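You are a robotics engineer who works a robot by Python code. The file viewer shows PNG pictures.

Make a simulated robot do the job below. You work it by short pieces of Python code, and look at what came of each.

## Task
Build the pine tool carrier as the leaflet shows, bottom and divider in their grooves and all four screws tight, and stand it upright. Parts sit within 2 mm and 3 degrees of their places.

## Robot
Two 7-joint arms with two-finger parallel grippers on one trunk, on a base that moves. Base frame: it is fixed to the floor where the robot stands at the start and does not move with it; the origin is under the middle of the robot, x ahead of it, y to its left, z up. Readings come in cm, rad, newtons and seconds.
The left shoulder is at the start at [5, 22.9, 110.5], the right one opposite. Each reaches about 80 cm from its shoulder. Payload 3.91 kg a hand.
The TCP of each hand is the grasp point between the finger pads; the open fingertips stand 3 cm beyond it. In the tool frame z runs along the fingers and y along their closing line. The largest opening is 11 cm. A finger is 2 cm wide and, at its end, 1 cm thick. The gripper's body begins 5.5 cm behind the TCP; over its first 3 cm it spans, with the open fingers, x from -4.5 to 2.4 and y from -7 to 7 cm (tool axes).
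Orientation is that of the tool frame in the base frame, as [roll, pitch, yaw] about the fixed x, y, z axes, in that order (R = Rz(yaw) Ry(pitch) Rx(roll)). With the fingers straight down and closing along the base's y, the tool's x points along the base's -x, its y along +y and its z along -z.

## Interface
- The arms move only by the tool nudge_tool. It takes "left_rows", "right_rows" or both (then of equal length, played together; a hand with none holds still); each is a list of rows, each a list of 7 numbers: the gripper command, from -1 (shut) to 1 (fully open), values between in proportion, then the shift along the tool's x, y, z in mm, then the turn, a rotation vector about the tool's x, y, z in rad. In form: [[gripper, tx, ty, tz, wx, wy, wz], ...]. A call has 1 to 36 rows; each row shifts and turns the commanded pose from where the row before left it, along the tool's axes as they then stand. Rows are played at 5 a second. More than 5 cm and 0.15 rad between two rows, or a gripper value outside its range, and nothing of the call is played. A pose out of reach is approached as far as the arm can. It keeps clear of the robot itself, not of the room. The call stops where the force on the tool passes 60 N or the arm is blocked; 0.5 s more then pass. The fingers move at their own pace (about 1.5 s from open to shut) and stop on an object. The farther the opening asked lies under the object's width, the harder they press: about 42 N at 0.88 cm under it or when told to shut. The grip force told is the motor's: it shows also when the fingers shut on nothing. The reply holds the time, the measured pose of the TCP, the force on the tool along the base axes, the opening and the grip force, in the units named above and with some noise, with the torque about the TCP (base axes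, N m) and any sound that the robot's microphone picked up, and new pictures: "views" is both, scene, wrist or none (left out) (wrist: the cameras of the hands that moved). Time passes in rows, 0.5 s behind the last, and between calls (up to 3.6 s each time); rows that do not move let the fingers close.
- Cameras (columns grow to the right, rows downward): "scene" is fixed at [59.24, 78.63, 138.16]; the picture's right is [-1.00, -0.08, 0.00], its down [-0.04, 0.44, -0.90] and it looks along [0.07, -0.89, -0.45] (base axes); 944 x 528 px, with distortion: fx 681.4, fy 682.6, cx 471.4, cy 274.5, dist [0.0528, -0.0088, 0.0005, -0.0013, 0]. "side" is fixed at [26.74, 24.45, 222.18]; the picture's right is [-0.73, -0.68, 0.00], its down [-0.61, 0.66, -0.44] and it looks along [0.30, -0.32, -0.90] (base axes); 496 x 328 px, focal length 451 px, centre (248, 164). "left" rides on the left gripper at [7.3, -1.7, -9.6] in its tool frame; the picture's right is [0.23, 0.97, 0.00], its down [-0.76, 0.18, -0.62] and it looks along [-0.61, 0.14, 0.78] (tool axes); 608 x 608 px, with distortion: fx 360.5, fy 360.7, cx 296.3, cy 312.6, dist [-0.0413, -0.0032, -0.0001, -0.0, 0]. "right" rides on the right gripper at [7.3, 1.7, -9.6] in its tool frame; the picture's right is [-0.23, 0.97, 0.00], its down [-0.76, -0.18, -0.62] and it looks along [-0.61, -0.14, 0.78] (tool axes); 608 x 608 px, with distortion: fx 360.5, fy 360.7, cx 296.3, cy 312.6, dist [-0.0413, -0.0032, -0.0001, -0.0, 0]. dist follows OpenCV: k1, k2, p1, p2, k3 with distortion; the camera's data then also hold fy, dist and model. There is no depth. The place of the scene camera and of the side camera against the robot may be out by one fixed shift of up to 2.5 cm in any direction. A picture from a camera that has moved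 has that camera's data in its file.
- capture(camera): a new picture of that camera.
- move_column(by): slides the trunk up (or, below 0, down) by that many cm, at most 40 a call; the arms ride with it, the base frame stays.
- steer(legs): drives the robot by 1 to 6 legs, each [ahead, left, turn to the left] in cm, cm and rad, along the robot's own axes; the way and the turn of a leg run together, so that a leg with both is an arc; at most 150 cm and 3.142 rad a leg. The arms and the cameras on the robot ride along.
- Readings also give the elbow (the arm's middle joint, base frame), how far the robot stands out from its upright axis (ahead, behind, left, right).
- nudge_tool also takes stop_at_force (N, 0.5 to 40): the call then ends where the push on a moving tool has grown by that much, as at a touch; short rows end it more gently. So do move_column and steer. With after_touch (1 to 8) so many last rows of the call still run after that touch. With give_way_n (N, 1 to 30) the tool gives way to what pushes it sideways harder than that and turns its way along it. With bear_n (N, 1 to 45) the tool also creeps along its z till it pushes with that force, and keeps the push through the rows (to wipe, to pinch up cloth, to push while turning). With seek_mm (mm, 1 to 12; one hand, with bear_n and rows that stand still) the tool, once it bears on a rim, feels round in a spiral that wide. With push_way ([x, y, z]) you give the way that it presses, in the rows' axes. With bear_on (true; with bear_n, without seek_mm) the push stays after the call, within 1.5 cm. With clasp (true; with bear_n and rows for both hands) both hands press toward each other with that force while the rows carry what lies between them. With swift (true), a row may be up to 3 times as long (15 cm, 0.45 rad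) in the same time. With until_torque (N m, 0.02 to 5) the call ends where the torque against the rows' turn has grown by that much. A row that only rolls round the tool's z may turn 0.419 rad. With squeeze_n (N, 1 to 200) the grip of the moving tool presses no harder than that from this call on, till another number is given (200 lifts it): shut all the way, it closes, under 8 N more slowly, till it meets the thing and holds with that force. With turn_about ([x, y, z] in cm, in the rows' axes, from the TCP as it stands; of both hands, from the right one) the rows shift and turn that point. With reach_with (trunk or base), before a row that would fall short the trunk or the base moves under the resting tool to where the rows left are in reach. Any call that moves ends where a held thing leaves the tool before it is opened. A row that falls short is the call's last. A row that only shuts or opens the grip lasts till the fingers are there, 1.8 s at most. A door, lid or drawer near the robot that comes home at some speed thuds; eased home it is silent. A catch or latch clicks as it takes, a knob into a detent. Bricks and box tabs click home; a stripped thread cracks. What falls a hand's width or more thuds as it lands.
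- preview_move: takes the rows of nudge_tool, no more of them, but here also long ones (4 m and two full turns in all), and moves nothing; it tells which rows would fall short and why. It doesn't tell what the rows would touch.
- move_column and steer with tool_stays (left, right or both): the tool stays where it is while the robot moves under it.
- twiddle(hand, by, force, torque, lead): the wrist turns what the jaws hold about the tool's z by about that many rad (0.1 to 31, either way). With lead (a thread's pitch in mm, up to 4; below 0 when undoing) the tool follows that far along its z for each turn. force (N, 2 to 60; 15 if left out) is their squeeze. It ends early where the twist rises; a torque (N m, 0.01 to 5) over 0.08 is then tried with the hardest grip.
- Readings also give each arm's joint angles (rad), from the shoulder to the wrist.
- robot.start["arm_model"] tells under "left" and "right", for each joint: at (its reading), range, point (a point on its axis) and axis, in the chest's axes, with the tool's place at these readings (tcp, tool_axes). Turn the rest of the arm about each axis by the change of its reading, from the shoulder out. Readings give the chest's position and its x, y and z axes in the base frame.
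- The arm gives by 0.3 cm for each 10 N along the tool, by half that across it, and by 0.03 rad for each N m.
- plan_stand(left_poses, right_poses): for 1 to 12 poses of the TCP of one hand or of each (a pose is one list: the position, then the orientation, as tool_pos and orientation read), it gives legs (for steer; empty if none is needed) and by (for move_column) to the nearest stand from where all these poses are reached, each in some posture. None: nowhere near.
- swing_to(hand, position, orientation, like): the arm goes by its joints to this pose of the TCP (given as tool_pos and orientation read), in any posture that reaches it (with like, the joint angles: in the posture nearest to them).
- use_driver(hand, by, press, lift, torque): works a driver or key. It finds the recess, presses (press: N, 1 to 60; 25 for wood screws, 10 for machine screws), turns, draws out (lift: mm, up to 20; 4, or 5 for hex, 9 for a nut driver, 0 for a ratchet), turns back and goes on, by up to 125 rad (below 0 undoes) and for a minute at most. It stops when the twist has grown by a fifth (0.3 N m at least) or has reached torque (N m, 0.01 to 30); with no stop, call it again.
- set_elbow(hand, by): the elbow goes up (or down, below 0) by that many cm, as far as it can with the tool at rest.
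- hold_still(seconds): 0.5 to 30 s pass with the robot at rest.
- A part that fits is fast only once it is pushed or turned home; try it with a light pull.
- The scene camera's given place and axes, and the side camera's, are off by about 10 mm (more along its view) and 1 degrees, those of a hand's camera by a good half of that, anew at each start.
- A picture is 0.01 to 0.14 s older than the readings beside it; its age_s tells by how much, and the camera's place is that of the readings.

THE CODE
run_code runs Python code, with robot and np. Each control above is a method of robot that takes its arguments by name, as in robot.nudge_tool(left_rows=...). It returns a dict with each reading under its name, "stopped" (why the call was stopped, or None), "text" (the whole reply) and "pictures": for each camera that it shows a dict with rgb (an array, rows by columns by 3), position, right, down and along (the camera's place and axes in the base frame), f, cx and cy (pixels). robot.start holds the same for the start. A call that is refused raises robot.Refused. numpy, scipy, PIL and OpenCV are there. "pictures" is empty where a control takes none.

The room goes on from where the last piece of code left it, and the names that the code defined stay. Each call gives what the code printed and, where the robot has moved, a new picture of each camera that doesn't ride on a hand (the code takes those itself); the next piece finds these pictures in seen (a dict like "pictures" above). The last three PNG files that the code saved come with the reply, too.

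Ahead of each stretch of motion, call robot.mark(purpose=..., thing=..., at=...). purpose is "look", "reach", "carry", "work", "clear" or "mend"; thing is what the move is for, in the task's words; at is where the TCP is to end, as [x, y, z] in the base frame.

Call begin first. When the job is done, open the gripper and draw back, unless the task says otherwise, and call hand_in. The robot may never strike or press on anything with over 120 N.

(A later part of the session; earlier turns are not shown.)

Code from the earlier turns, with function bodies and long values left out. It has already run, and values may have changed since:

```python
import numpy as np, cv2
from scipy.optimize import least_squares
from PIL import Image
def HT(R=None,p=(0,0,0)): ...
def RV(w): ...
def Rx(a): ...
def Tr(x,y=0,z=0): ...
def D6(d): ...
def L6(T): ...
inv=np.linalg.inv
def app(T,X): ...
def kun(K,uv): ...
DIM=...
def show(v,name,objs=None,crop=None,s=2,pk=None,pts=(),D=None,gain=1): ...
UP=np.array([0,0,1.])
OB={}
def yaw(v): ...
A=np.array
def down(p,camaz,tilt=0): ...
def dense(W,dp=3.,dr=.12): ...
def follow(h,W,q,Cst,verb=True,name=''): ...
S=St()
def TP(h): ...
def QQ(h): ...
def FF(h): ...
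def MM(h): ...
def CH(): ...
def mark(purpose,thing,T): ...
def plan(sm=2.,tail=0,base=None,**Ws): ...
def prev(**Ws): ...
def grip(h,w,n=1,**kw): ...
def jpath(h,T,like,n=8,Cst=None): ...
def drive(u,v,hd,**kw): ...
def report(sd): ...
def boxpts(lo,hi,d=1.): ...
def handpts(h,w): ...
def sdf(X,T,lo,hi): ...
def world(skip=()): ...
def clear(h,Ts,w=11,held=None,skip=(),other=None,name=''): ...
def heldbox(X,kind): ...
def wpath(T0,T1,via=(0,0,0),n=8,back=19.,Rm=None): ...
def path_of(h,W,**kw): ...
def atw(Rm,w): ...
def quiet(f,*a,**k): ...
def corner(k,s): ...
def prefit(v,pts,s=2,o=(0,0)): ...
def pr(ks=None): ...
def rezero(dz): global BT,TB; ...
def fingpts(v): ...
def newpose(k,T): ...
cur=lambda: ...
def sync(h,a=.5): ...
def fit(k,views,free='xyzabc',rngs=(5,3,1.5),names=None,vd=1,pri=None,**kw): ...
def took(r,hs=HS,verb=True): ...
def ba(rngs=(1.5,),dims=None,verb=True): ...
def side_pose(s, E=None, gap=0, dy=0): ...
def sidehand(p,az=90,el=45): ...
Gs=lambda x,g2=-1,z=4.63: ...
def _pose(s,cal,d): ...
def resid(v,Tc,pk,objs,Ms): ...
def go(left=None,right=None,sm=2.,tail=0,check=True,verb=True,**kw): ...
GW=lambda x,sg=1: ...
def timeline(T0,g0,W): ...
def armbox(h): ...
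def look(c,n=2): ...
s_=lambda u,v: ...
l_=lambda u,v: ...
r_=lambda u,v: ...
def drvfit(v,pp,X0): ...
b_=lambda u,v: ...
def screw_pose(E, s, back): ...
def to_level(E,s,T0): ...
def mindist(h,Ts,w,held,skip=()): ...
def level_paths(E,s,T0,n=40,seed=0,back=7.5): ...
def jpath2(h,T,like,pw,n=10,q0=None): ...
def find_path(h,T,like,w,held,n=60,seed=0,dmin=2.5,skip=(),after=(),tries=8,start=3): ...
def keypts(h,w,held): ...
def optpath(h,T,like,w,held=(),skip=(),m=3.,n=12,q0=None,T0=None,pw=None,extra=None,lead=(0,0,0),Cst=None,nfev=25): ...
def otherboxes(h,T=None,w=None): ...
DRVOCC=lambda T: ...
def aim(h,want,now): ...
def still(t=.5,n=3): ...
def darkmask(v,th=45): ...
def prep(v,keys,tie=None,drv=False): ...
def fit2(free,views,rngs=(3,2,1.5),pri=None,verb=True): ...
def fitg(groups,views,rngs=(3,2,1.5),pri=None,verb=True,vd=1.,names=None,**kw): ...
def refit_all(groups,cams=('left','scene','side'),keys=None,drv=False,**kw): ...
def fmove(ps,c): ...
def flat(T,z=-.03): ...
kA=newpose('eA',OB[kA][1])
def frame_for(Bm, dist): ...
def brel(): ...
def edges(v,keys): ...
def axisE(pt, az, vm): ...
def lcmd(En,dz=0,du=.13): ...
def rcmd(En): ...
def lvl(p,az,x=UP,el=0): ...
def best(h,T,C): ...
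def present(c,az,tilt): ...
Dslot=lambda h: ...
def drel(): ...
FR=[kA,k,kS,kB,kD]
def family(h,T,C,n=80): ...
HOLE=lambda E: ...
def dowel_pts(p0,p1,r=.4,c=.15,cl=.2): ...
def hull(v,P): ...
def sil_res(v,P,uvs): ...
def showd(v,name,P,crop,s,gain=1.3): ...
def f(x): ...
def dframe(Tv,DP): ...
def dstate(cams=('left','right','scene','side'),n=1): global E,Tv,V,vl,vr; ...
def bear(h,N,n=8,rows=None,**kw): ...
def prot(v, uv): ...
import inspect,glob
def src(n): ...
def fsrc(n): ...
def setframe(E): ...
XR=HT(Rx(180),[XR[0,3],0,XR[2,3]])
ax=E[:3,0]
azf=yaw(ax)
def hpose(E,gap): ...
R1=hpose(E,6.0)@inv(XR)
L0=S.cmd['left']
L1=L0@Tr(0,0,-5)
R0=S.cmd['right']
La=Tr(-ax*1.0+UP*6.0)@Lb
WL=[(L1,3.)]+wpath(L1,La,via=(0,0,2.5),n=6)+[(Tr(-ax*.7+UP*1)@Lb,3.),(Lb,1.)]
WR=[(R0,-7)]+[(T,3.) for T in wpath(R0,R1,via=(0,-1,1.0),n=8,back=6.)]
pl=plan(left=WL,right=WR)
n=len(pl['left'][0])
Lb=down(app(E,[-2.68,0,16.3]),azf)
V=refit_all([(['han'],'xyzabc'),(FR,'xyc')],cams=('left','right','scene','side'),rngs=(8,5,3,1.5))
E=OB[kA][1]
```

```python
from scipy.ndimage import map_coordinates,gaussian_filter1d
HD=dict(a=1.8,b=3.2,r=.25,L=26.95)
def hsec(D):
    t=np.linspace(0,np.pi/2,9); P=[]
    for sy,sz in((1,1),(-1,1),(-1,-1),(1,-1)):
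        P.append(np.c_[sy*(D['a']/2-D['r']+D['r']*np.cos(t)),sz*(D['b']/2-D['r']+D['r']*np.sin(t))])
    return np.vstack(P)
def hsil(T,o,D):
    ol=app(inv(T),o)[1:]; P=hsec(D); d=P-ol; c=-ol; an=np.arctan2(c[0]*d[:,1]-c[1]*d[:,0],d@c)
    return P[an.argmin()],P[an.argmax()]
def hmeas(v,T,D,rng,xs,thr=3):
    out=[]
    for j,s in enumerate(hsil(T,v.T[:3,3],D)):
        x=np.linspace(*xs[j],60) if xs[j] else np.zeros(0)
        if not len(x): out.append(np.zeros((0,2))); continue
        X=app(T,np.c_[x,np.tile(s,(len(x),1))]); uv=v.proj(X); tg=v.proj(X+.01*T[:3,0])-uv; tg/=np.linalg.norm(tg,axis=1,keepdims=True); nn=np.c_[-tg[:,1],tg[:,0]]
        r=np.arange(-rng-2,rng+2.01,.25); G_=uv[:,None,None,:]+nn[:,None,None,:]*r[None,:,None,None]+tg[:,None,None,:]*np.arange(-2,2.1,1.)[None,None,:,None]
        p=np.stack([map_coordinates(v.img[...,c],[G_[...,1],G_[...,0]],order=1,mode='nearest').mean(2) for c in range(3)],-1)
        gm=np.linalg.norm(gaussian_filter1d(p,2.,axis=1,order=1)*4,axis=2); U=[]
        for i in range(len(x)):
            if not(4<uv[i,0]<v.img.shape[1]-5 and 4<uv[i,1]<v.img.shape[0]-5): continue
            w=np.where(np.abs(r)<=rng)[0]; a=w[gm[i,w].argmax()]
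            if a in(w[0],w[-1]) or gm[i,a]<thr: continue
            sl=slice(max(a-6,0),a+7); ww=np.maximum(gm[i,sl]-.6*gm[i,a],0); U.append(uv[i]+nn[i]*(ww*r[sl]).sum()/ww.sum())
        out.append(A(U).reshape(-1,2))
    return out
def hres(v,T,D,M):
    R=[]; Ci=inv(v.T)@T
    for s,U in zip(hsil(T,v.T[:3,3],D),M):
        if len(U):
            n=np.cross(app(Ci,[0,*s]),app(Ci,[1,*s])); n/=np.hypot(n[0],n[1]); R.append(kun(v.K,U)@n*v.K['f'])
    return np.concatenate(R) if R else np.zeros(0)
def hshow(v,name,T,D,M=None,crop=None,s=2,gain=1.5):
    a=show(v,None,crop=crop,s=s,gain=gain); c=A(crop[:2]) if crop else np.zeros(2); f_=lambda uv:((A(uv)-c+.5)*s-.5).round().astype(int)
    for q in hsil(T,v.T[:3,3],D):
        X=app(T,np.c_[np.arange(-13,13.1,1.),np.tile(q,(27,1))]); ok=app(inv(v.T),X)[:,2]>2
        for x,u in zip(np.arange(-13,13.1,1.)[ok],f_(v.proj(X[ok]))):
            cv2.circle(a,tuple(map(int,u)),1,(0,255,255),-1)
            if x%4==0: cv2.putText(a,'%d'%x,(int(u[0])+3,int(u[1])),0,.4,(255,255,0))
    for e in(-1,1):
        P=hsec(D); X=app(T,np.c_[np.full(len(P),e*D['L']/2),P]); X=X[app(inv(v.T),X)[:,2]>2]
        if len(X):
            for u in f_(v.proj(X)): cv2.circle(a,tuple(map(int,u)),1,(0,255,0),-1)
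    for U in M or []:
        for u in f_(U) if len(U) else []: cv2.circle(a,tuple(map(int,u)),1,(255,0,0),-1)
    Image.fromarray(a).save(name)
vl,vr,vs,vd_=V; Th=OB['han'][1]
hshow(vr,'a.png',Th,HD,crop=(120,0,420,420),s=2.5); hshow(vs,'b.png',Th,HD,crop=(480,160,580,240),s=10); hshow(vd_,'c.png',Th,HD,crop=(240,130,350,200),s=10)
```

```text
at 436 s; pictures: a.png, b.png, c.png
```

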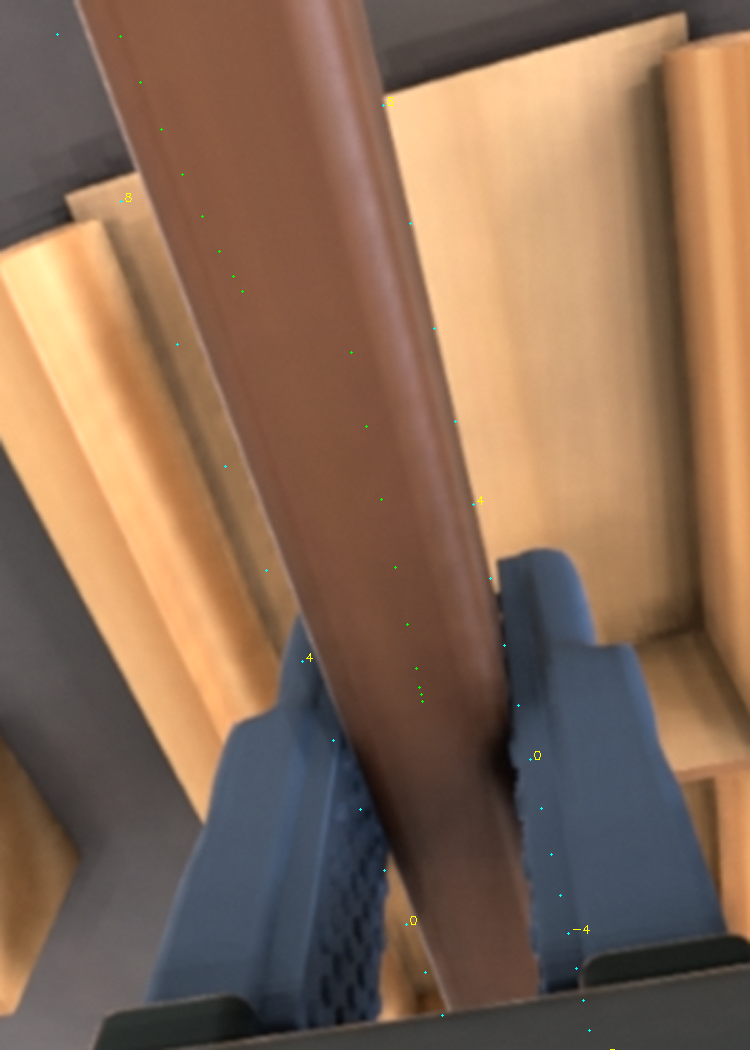

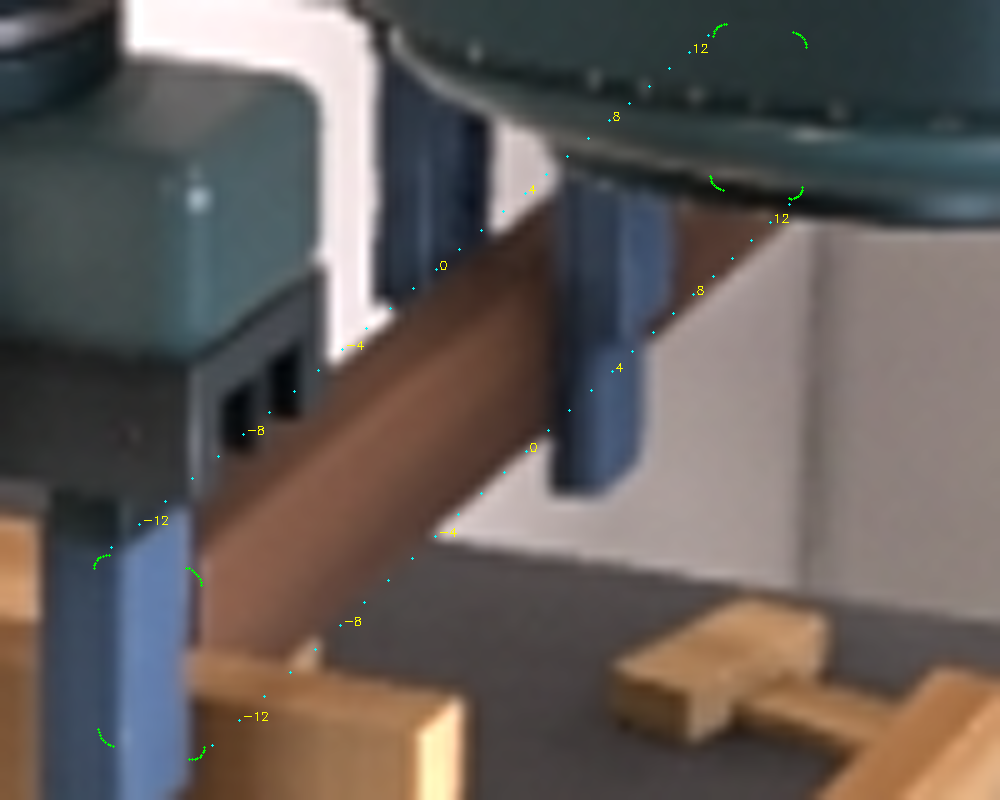

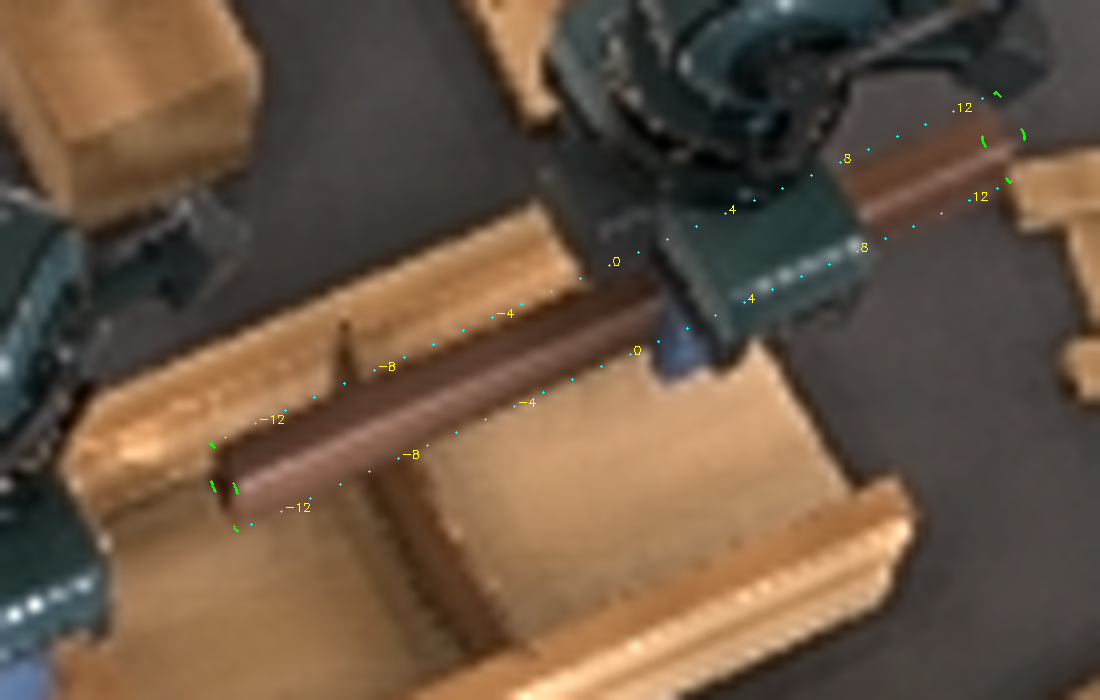

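```python
def hfit(T0,spec,rngs=(8,4,2),free_r=True,prior=None,verb=True):
    global HD
    T=T0.copy()
    for rng in rngs:
        Ms=[hmeas(v,T,HD,rng*sc,xs) for v,xs,sc,w in spec]
        def un(x): return T@Tr(0,x[0],x[1])@HT(RV([0,x[2],x[3]])),dict(HD,r=HD['r']+x[4])
        def f_(x):
            T1,D=un(x); R=[]
            for (v,xs,sc,w),M in zip(spec,Ms):
                r=hres(v,T1,D,M); R.append(w*np.sign(r)*np.sqrt(.25*np.log1p((r/.5)**2)))
            R.append([x[4]/(1 if free_r else 1e-3)]); R.append(x[:4]/A([2,2,.2,.2]))
            if prior: R.append(prior(T1))
            return np.concatenate(R)
        so=least_squares(f_,np.zeros(5),x_scale=[.1,.1,.003,.003,.1]); T,HD=un(so.x)
    if verb: print('r',round(HD['r'],3),'sd',np.round(np.sqrt(np.diag(np.linalg.inv(so.jac.T@so.jac))),3),[(v.c,len(r),round(float(np.median(np.abs(r))),2)) for (v,*_),M in zip(spec,Ms) for r in [hres(v,T,HD,M)] if len(r)])
    return T,Ms
Tv=vr.tool@D6(vr.d); HD['r']=.45
T0=Tv@XR
def order(v,T): return [np.round(s,2) for s in hsil(T,v.T[:3,3],HD)]
print(order(vr,T0),order(vs,T0),order(vd_,T0))
hshow(vr,'a.png',T0,HD,crop=(120,0,420,420),s=2.5); hshow(vs,'b.png',T0,HD,crop=(480,160,580,240),s=10); hshow(vd_,'c.png',T0,HD,crop=(240,130,350,200),s=10)
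```

```text
[array([-0.9 , -1.15]), array([0.89, 1.24])] [array([-0.77, -1.47]), array([0.77, 1.47])] [array([-0.87, -1.32]), array([0.87, 1.32])]
at 436 s; pictures: a.png, b.png, c.png
```

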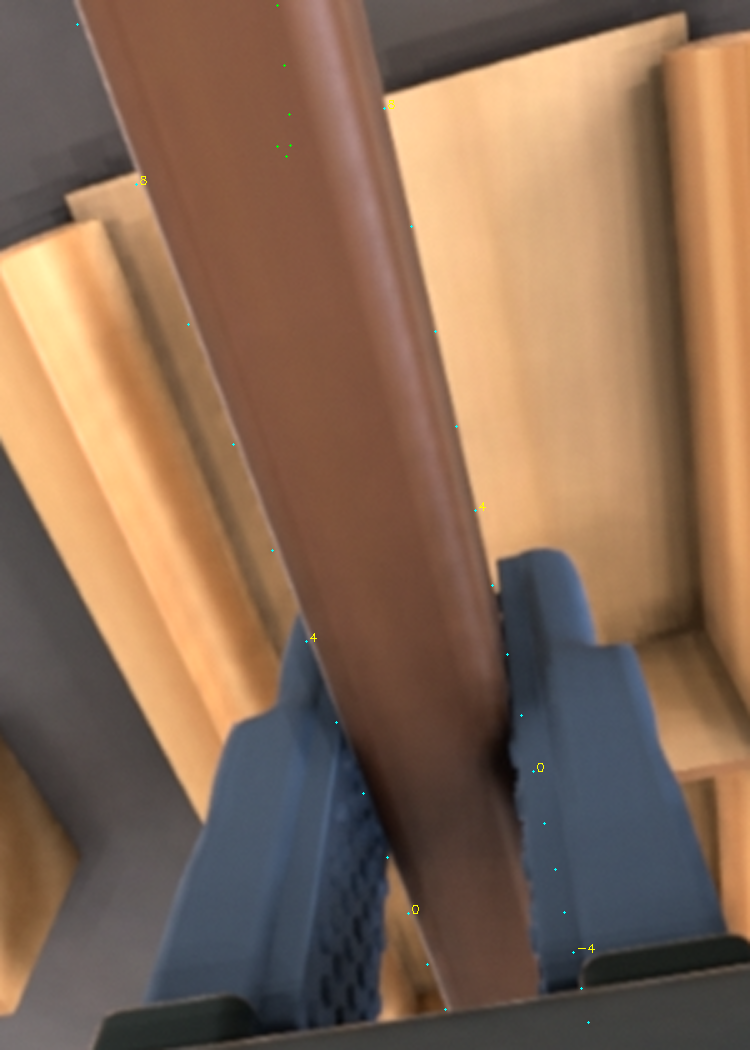

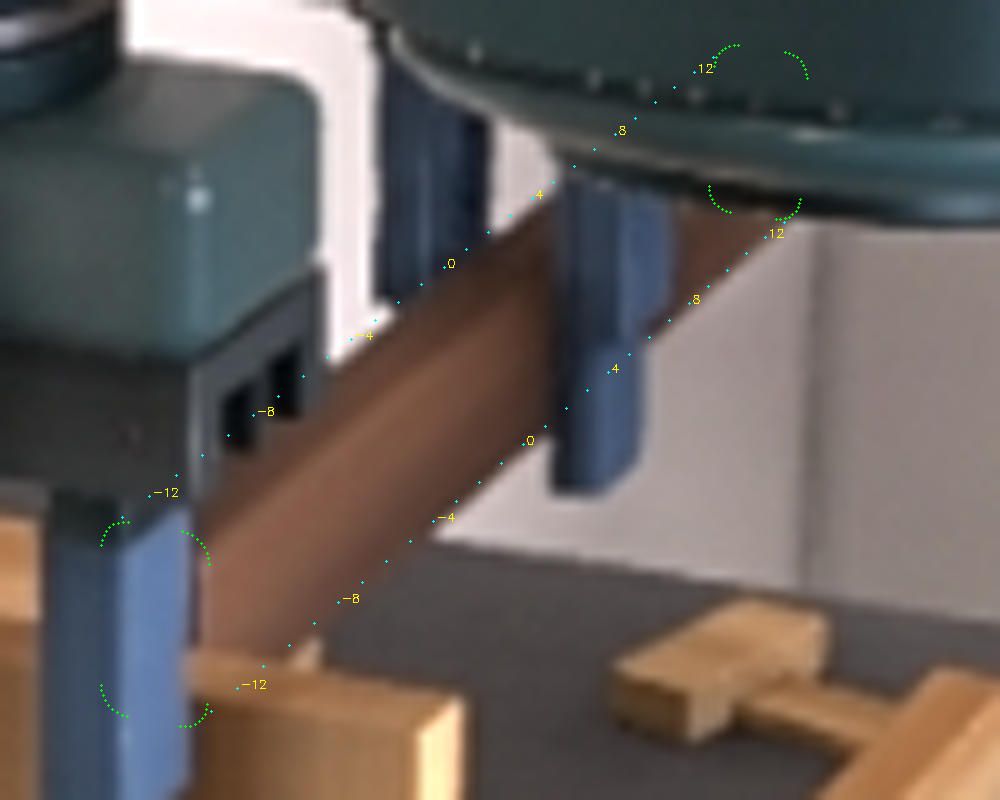

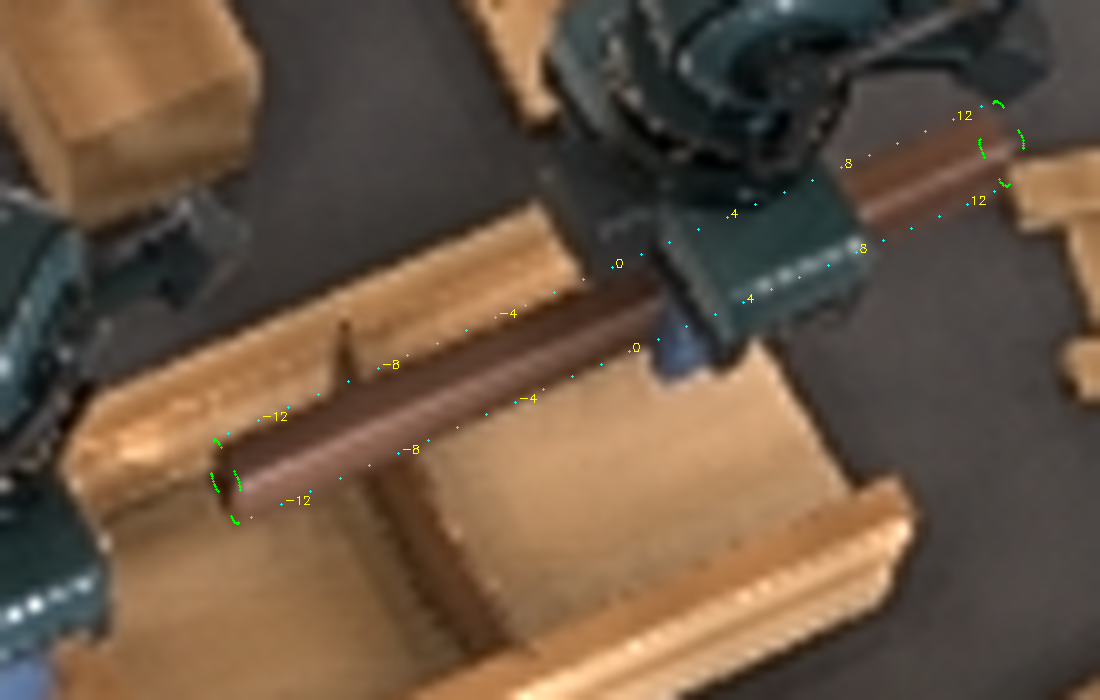

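```python
spec=[(vr,[(3.3,8.9),(4.5,8.8)],1,1),(vr,[None,(-1.8,.4)],.7,.5),(vs,[(-3.5,-.5),(-5,-3.6)],.35,.7),(vs,[(6.5,11),(2.7,3.7)],.35,.7),(vs,[(-9.5,-4.5),None],.35,.3),(vd_,[(-12,-.5),(-12,-1.5)],.3,.6),(vd_,[(8.5,12),(8.5,12)],.3,.3)]
Th,Ms_=hfit(T0,spec,rngs=(5,4,4))
print('in tool',np.round(L6(inv(XR)@inv(Tv)@Th),3)); print('in E',np.round(L6(inv(E)@Th),3),'lead',np.round(app(inv(E)@Th,[-13.47,0,0]),3))
print('nominal lead',np.round(app(inv(E)@T0,[-13.47,0,0]),3),np.round(L6(inv(E)@T0),3))
hshow(vr,'a.png',Th,HD,Ms_[0]+Ms_[1],crop=(120,0,420,420),s=2.5); hshow(vs,'b.png',Th,HD,Ms_[2]+Ms_[3]+Ms_[4],crop=(480,160,580,240),s=10)
P=dowel_pts(app(E,[-1,0,14.93]),app(E,[2,0,14.93])); showd(vl,'c.png',P,(270,130,370,250),8)
```

```text
r 0.507 sd [0.011 0.027 0.005 0.002 0.022] [('right', 118, 0.1), ('right', 60, 0.29), ('scene', 120, 0.06), ('scene', 120, 0.08), ('scene', 55, 0.06), ('side', 105, 0.11), ('side', 116, 0.25)]
in tool [ 0.    -0.007 -0.186 -0.    -0.006 -0.001]
in E [19.483 -0.145 14.823 -0.002  0.003 -0.004] lead [ 6.013 -0.093 14.862]
nominal lead [ 6.015 -0.093 15.131] [19.484 -0.137 15.009 -0.002  0.009 -0.003]
at 436 s; pictures: a.png, b.png, c.png
```

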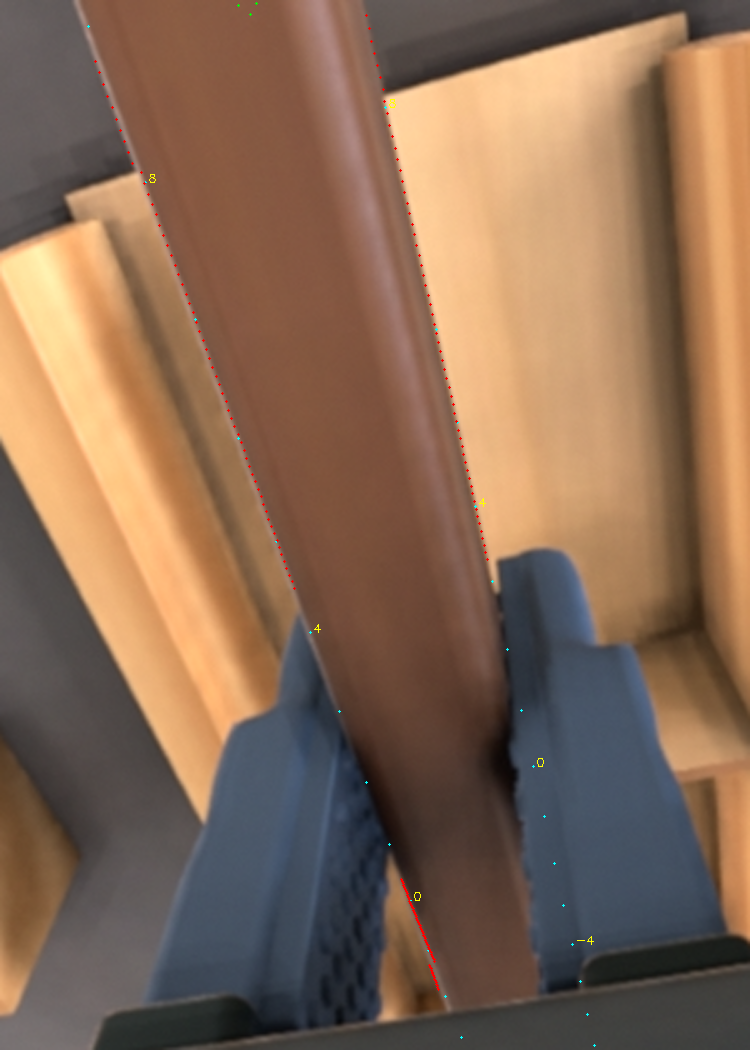

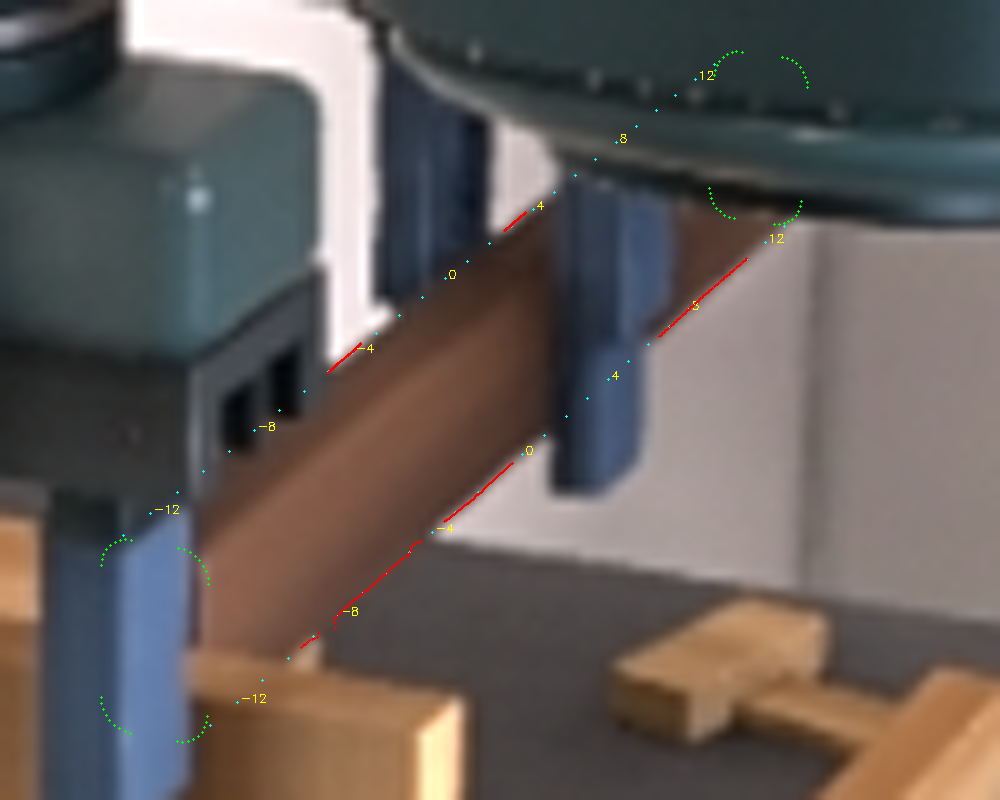

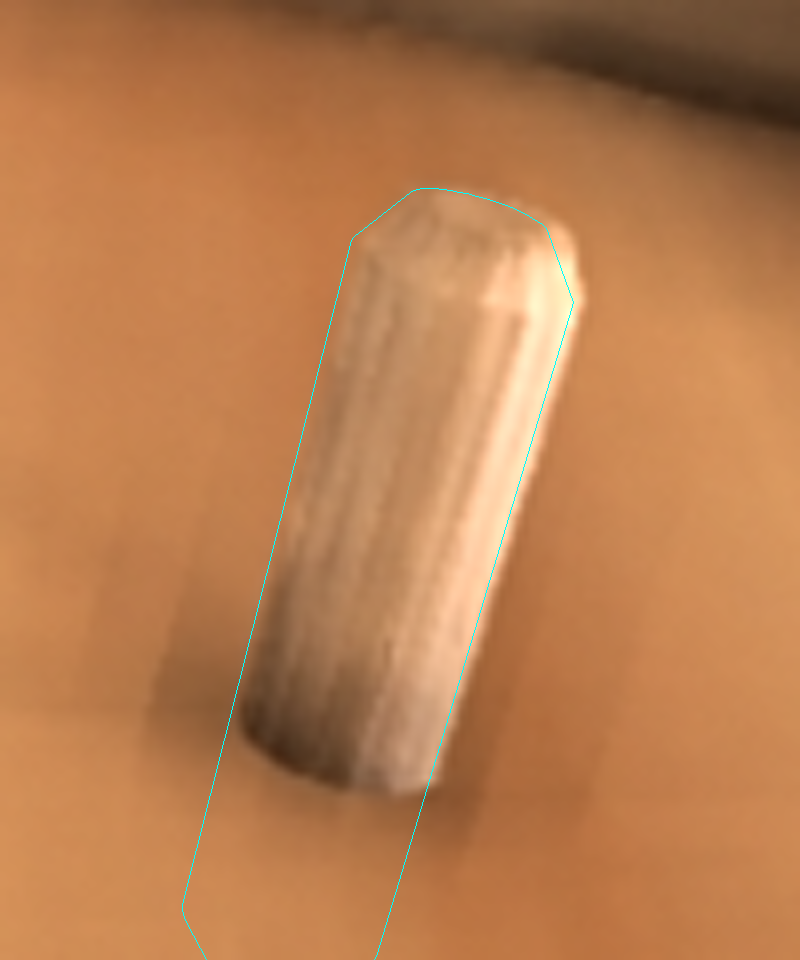

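```python
XR2=inv(Tv)@Th
R2=Tr(E[:3,:3]@A([-3.5,.08,0.0]))@S.cmd['right']
mark('carry','handle',R2)
go(right=[(R2,1.5)])
def hstate(n=1):
    global V,vl,vr,vs,vd_,Tv,E,T0
    still(.5,n); OB['han']=('handle',TP('right')@XR2)
    V=refit_all([(FR,'xyc')],cams=('left','right','scene','side'),keys=FR,verb=False); vl,vr,vs,vd_=V; Tv=vr.tool@D6(vr.d); E=OB[kA][1]; pr([kA]); T0=Tv@XR2
    print('lead by grip',np.round(app(inv(E)@T0,[-13.47,0,0]),3),np.round(L6(inv(E)@T0)[3:],3))
hstate()
hshow(vl,'a.png',T0,HD,crop=(220,0,460,260),s=4,gain=1.2); hshow(vs,'b.png',T0,HD,crop=(480,160,580,240),s=10); hshow(vd_,'c.png',T0,HD,crop=(235,130,345,200),s=10)
```

```text
preview 5 rows: every row is in reach
R [21.54 29.54 15.15] err [-0.07 -0.06 -0.19] [ 0.01   0.001 -0.003] F [ 0.2  0.4 -0.6] M [-0.03  0.01  0.  ] w 1.76 42.0 q [ 1.68  0.28 -1.72  1.56 -1.46  1.44  2.93]
{'left': array([-0. ,  0.2, -0.4]), 'right': array([-0. , -0. , -0.3])}
eA10 [21.919 47.298 -0.03 ] -91.19 up [0. 0. 1.]
lead by grip [ 2.595  0.052 14.768] [-0.001  0.003 -0.004]
at 438 s; pictures: scene, side, a.png, b.png, c.png
```

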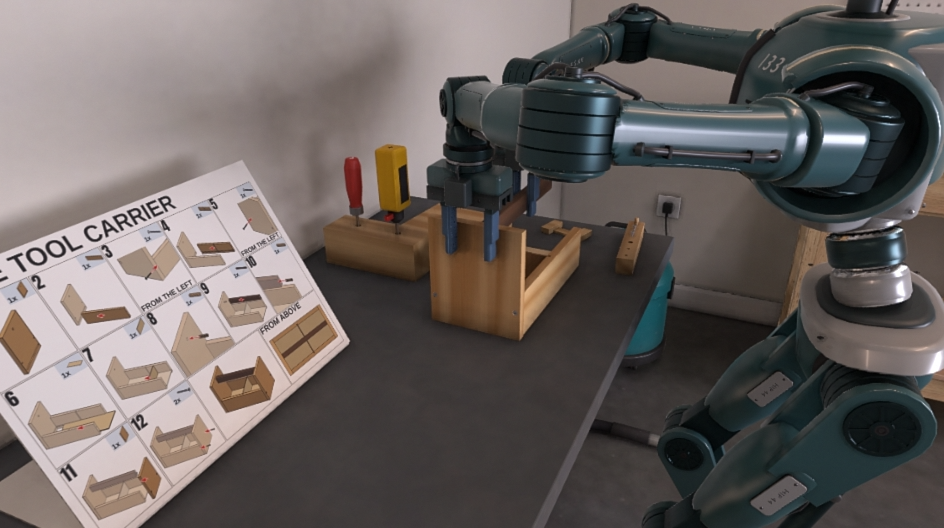

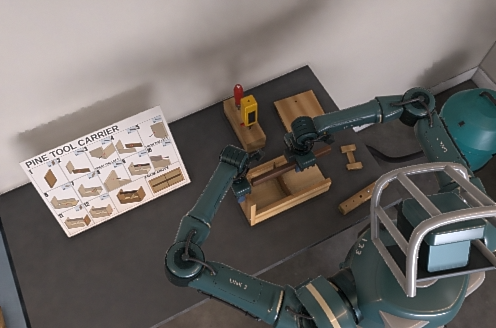

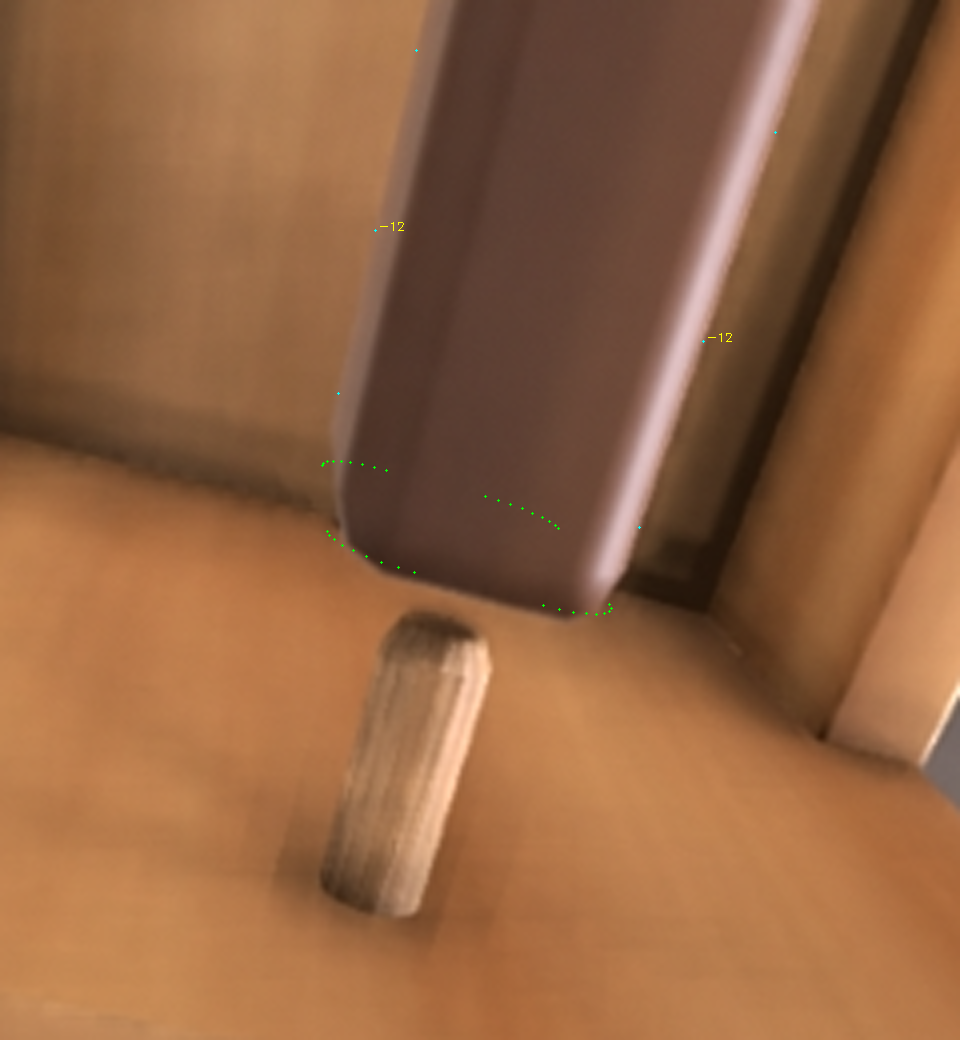

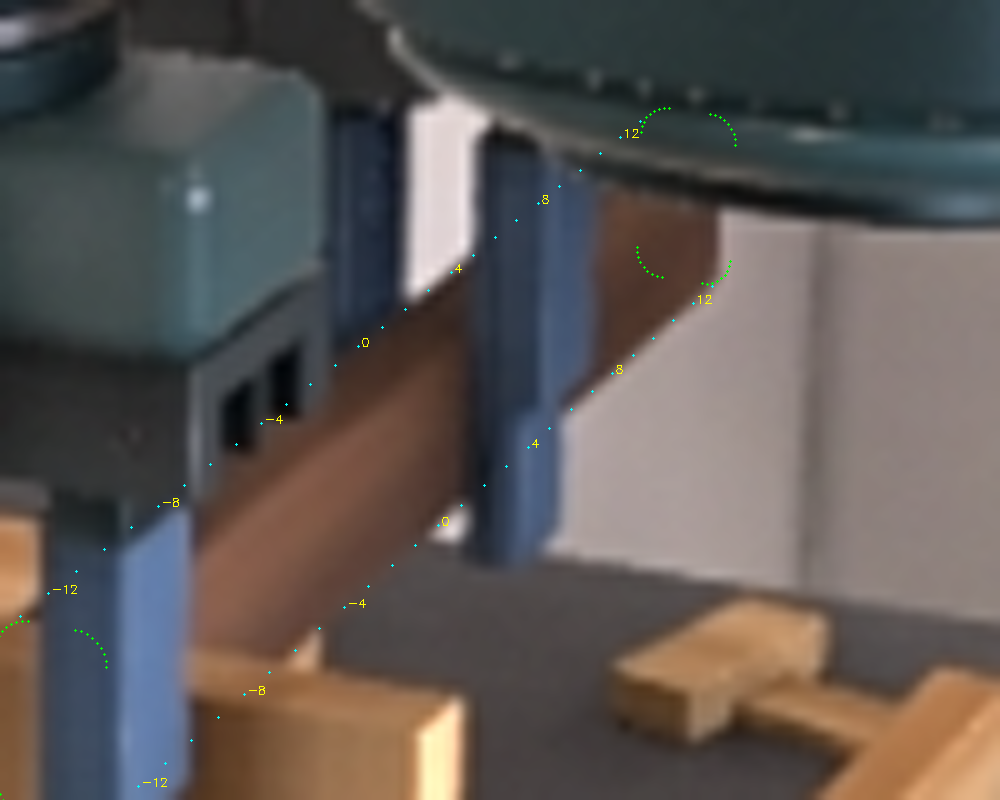

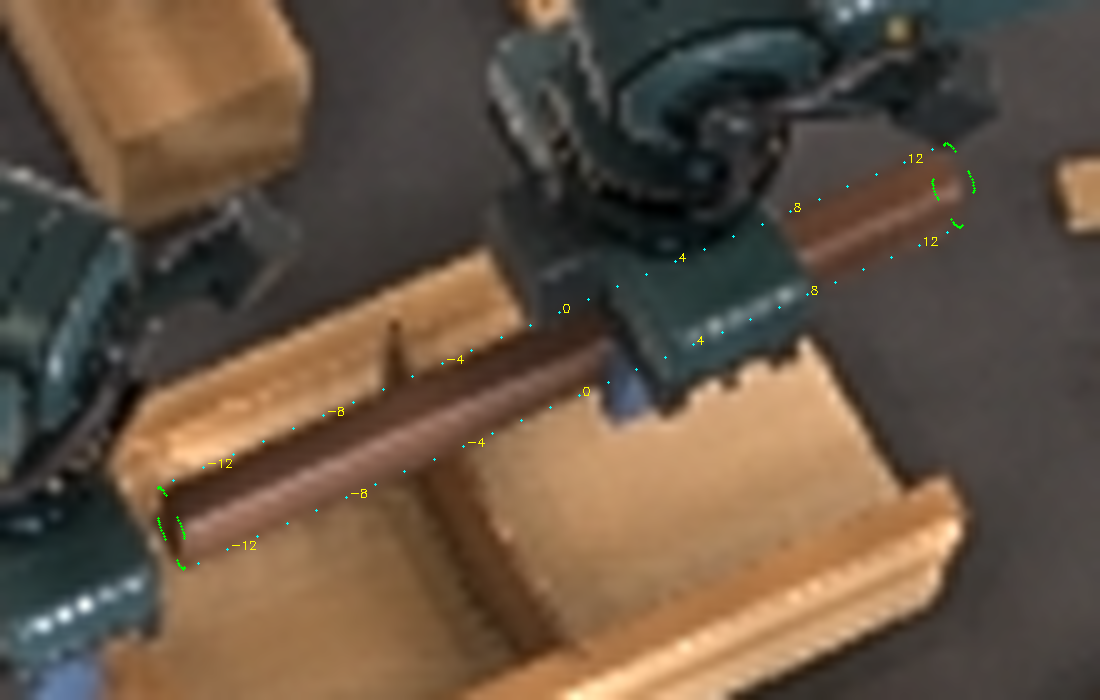

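```python
print('tool',np.round(TP('right')[:3,3],3),'vis',np.round(Tv[:3,3],3))
spec=[(vl,[(-12.8,-10.9),(-12.8,-10.9)],1,1),(vr,[(3.3,8.9),(4.5,8.8)],1,1),(vr,[None,(-1.8,.4)],.7,.5),(vs,[(-.2,.8),(2.3,4.3)],.35,.7),(vs,[(6,12),None],.35,.7),(vs,[(-5,-1),None],.35,.3),(vd_,[(-12,-.5),(-12,-1.5)],.3,.6),(vd_,[(8.5,12),(8.5,12)],.3,.3)]
Th,Ms_=hfit(T0,spec,rngs=(5,4,4))
print('in tool',np.round(L6(inv(XR2)@inv(Tv)@Th),3)); print('in E',np.round(L6(inv(E)@Th),3),'lead',np.round(app(inv(E)@Th,[-13.47,0,0]),3))
hshow(vl,'a.png',Th,HD,Ms_[0],crop=(220,0,460,260),s=4,gain=1.2)
for dy in(0,-.04):
    P=dowel_pts(app(E,[-1,dy,14.93]),app(E,[2,dy,14.93])); showd(vl,'bc'[int(dy<0)]+'.png',P,(270,130,370,250),6)
```

```text
tool [21.534 29.525 15.11 ] vis [21.553 29.512 15.31 ]
r 0.537 sd [0.003 0.023 0.002 0.    0.019] [('left', 94, 0.08), ('right', 118, 0.05), ('right', 60, 2.07), ('scene', 120, 0.11), ('scene', 60, 0.17), ('scene', 56, 0.12), ('side', 96, 0.12), ('side', 119, 0.16)]
in tool [-0.    -0.003  0.002 -0.    -0.002  0.   ]
in E [16.065 -0.001 14.735 -0.001  0.    -0.003] lead [ 2.595  0.045 14.738]
at 438 s; pictures: a.png, b.png, c.png
```

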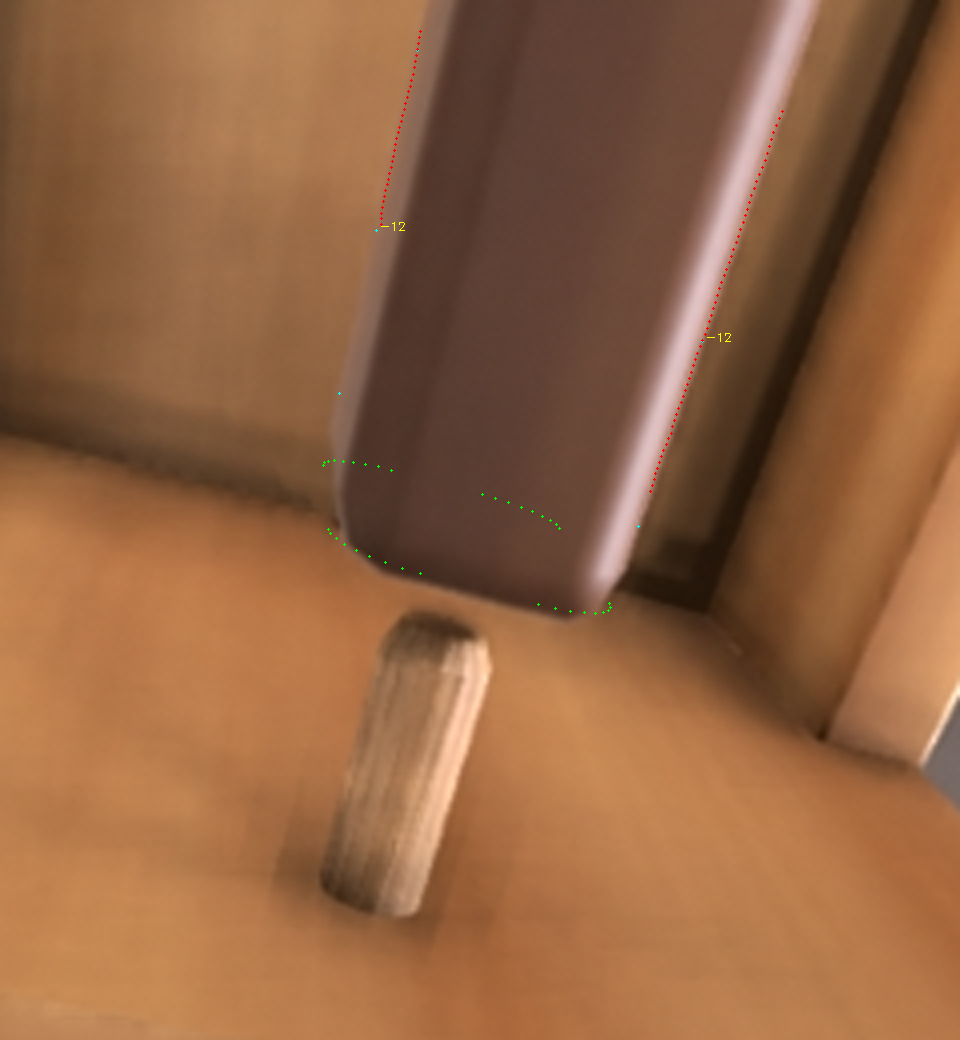

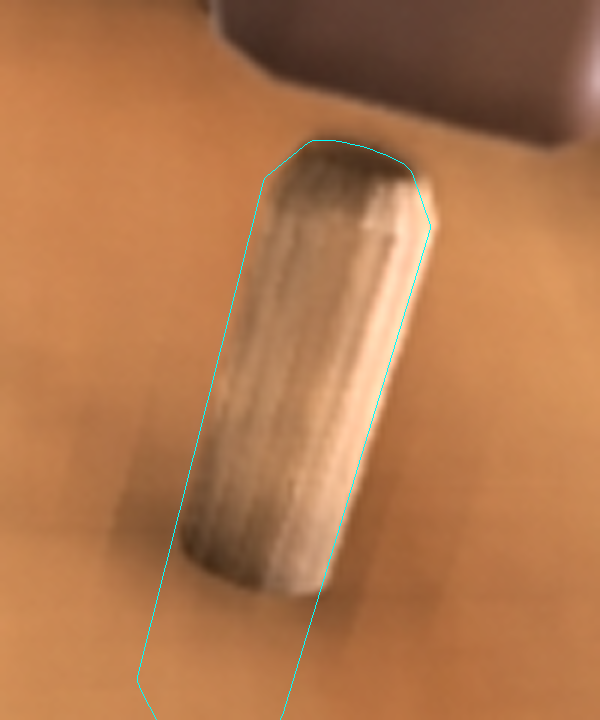

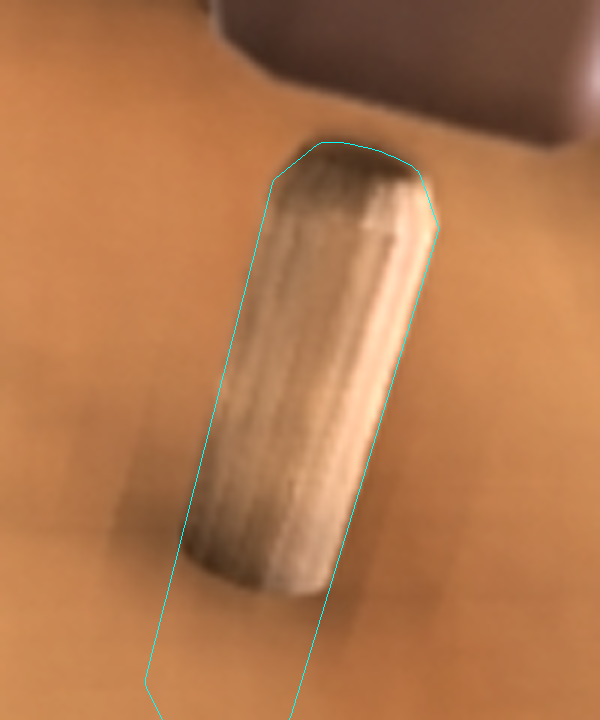

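```python
XR2=inv(Tv)@Th
R3=Tr(E[:3,:3]@A([-.3,-.13,0.2]))@S.cmd['right']; R4=Tr(-ax*1.3)@R3
mark('work','handle',Tr(-ax*2.3)@R3)
go(right=[(R3,.3),(R4,.25)],stop_at_force=6,sm=1.)
hstate()
hshow(vl,'a.png',T0,HD,crop=(220,0,460,260),s=4,gain=1.2)
```

```text
preview 8 rows: every row is in reach
STOP stopped in row 8 (right hand): the force on the tool changed by as much as was asked; the commanded pose now l
R [21.44 30.76 15.43] err [-0.06  0.   -0.11] [ 0.009  0.004 -0.002] F [ 0.3  1.8 -0.8] M [-0.    0.01 -0.01] w 1.76 41.9 q [ 1.68  0.25 -1.72  1.54 -1.46  1.45  2.93]
{'left': array([-0.2, -0.1, -0.2]), 'right': array([0.9, 1.6, 0.1])}
eA10 [21.906 47.472 -0.03 ] -91.19 up [0. 0. 1.]
lead by grip [ 1.729 -0.039 14.959] [-0.003 -0.003 -0.005]
at 440 s; pictures: scene, side, a.png
```

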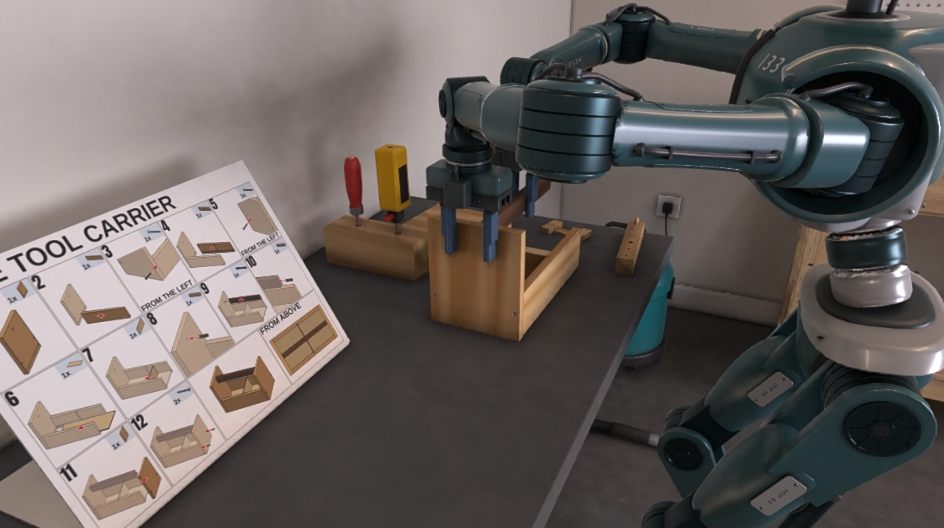

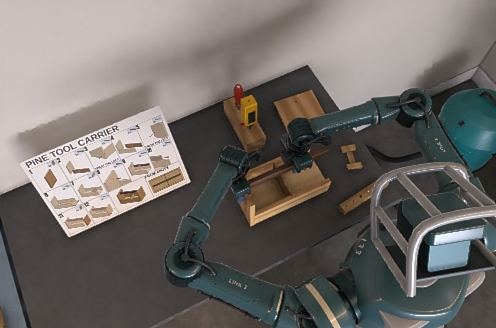

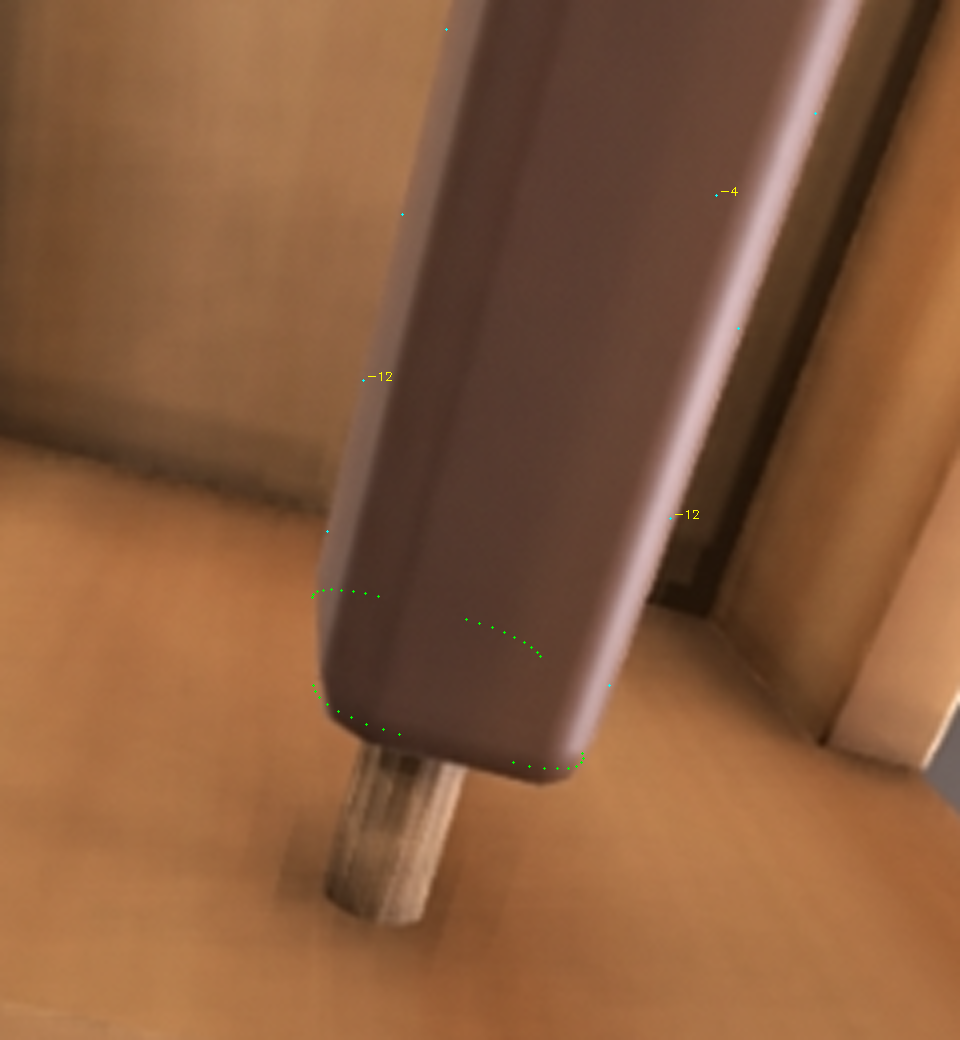

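```python
L0=S.cmd['left']; R0=S.cmd['right']
mark('work','handle',Tr(-ax*1.7)@R0)
go(left=[(Tr(ax*.4)@L0,-3),(Tr(ax*.55)@L0,-6)],right=[(Tr(-ax*.5)@R0,-3),(Tr(-ax*1.9)@R0,-6)],stop_at_force=24,sm=1.)
hstate()
hshow(vl,'a.png',T0,HD,crop=(120,0,480,360),s=3,gain=1.2)
```

```text
preview 10 rows: every row is in reach
STOP stopped in row 10 (right hand): the force on the tool changed by as much as was asked; the commanded pose now 
L [22.1  50.34 16.25] err [ 0.11 -0.   -0.02] [0.003 0.002 0.005] F [-0.9  1.   0.7] M [ 0.   -0.04 -0.01] w 5.02 0.4 q [ 1.76  0.73 -1.81  1.71 -1.44  1.44 -0.7 ]
R [21.61 31.52 15.44] err [ 0.09 -0.   -0.1 ] [ 0.     0.003 -0.004] F [ 1.7 -1.2 -0.4] M [ 0.04  0.   -0.07] w 1.76 41.8 q [ 1.68  0.21 -1.72  1.5  -1.46  1.46  2.94]
{'left': array([ 0.5,  1.4, -0. ]), 'right': array([ 1.4, -1. , -0.1])}
eA10 [21.999 47.637 -0.03 ] -91.27 up [0. 0. 1.]
lead by grip [ 0.752  0.051 14.841] [-0.003 -0.01  -0.007]
at 444 s; pictures: scene, side, a.png
```

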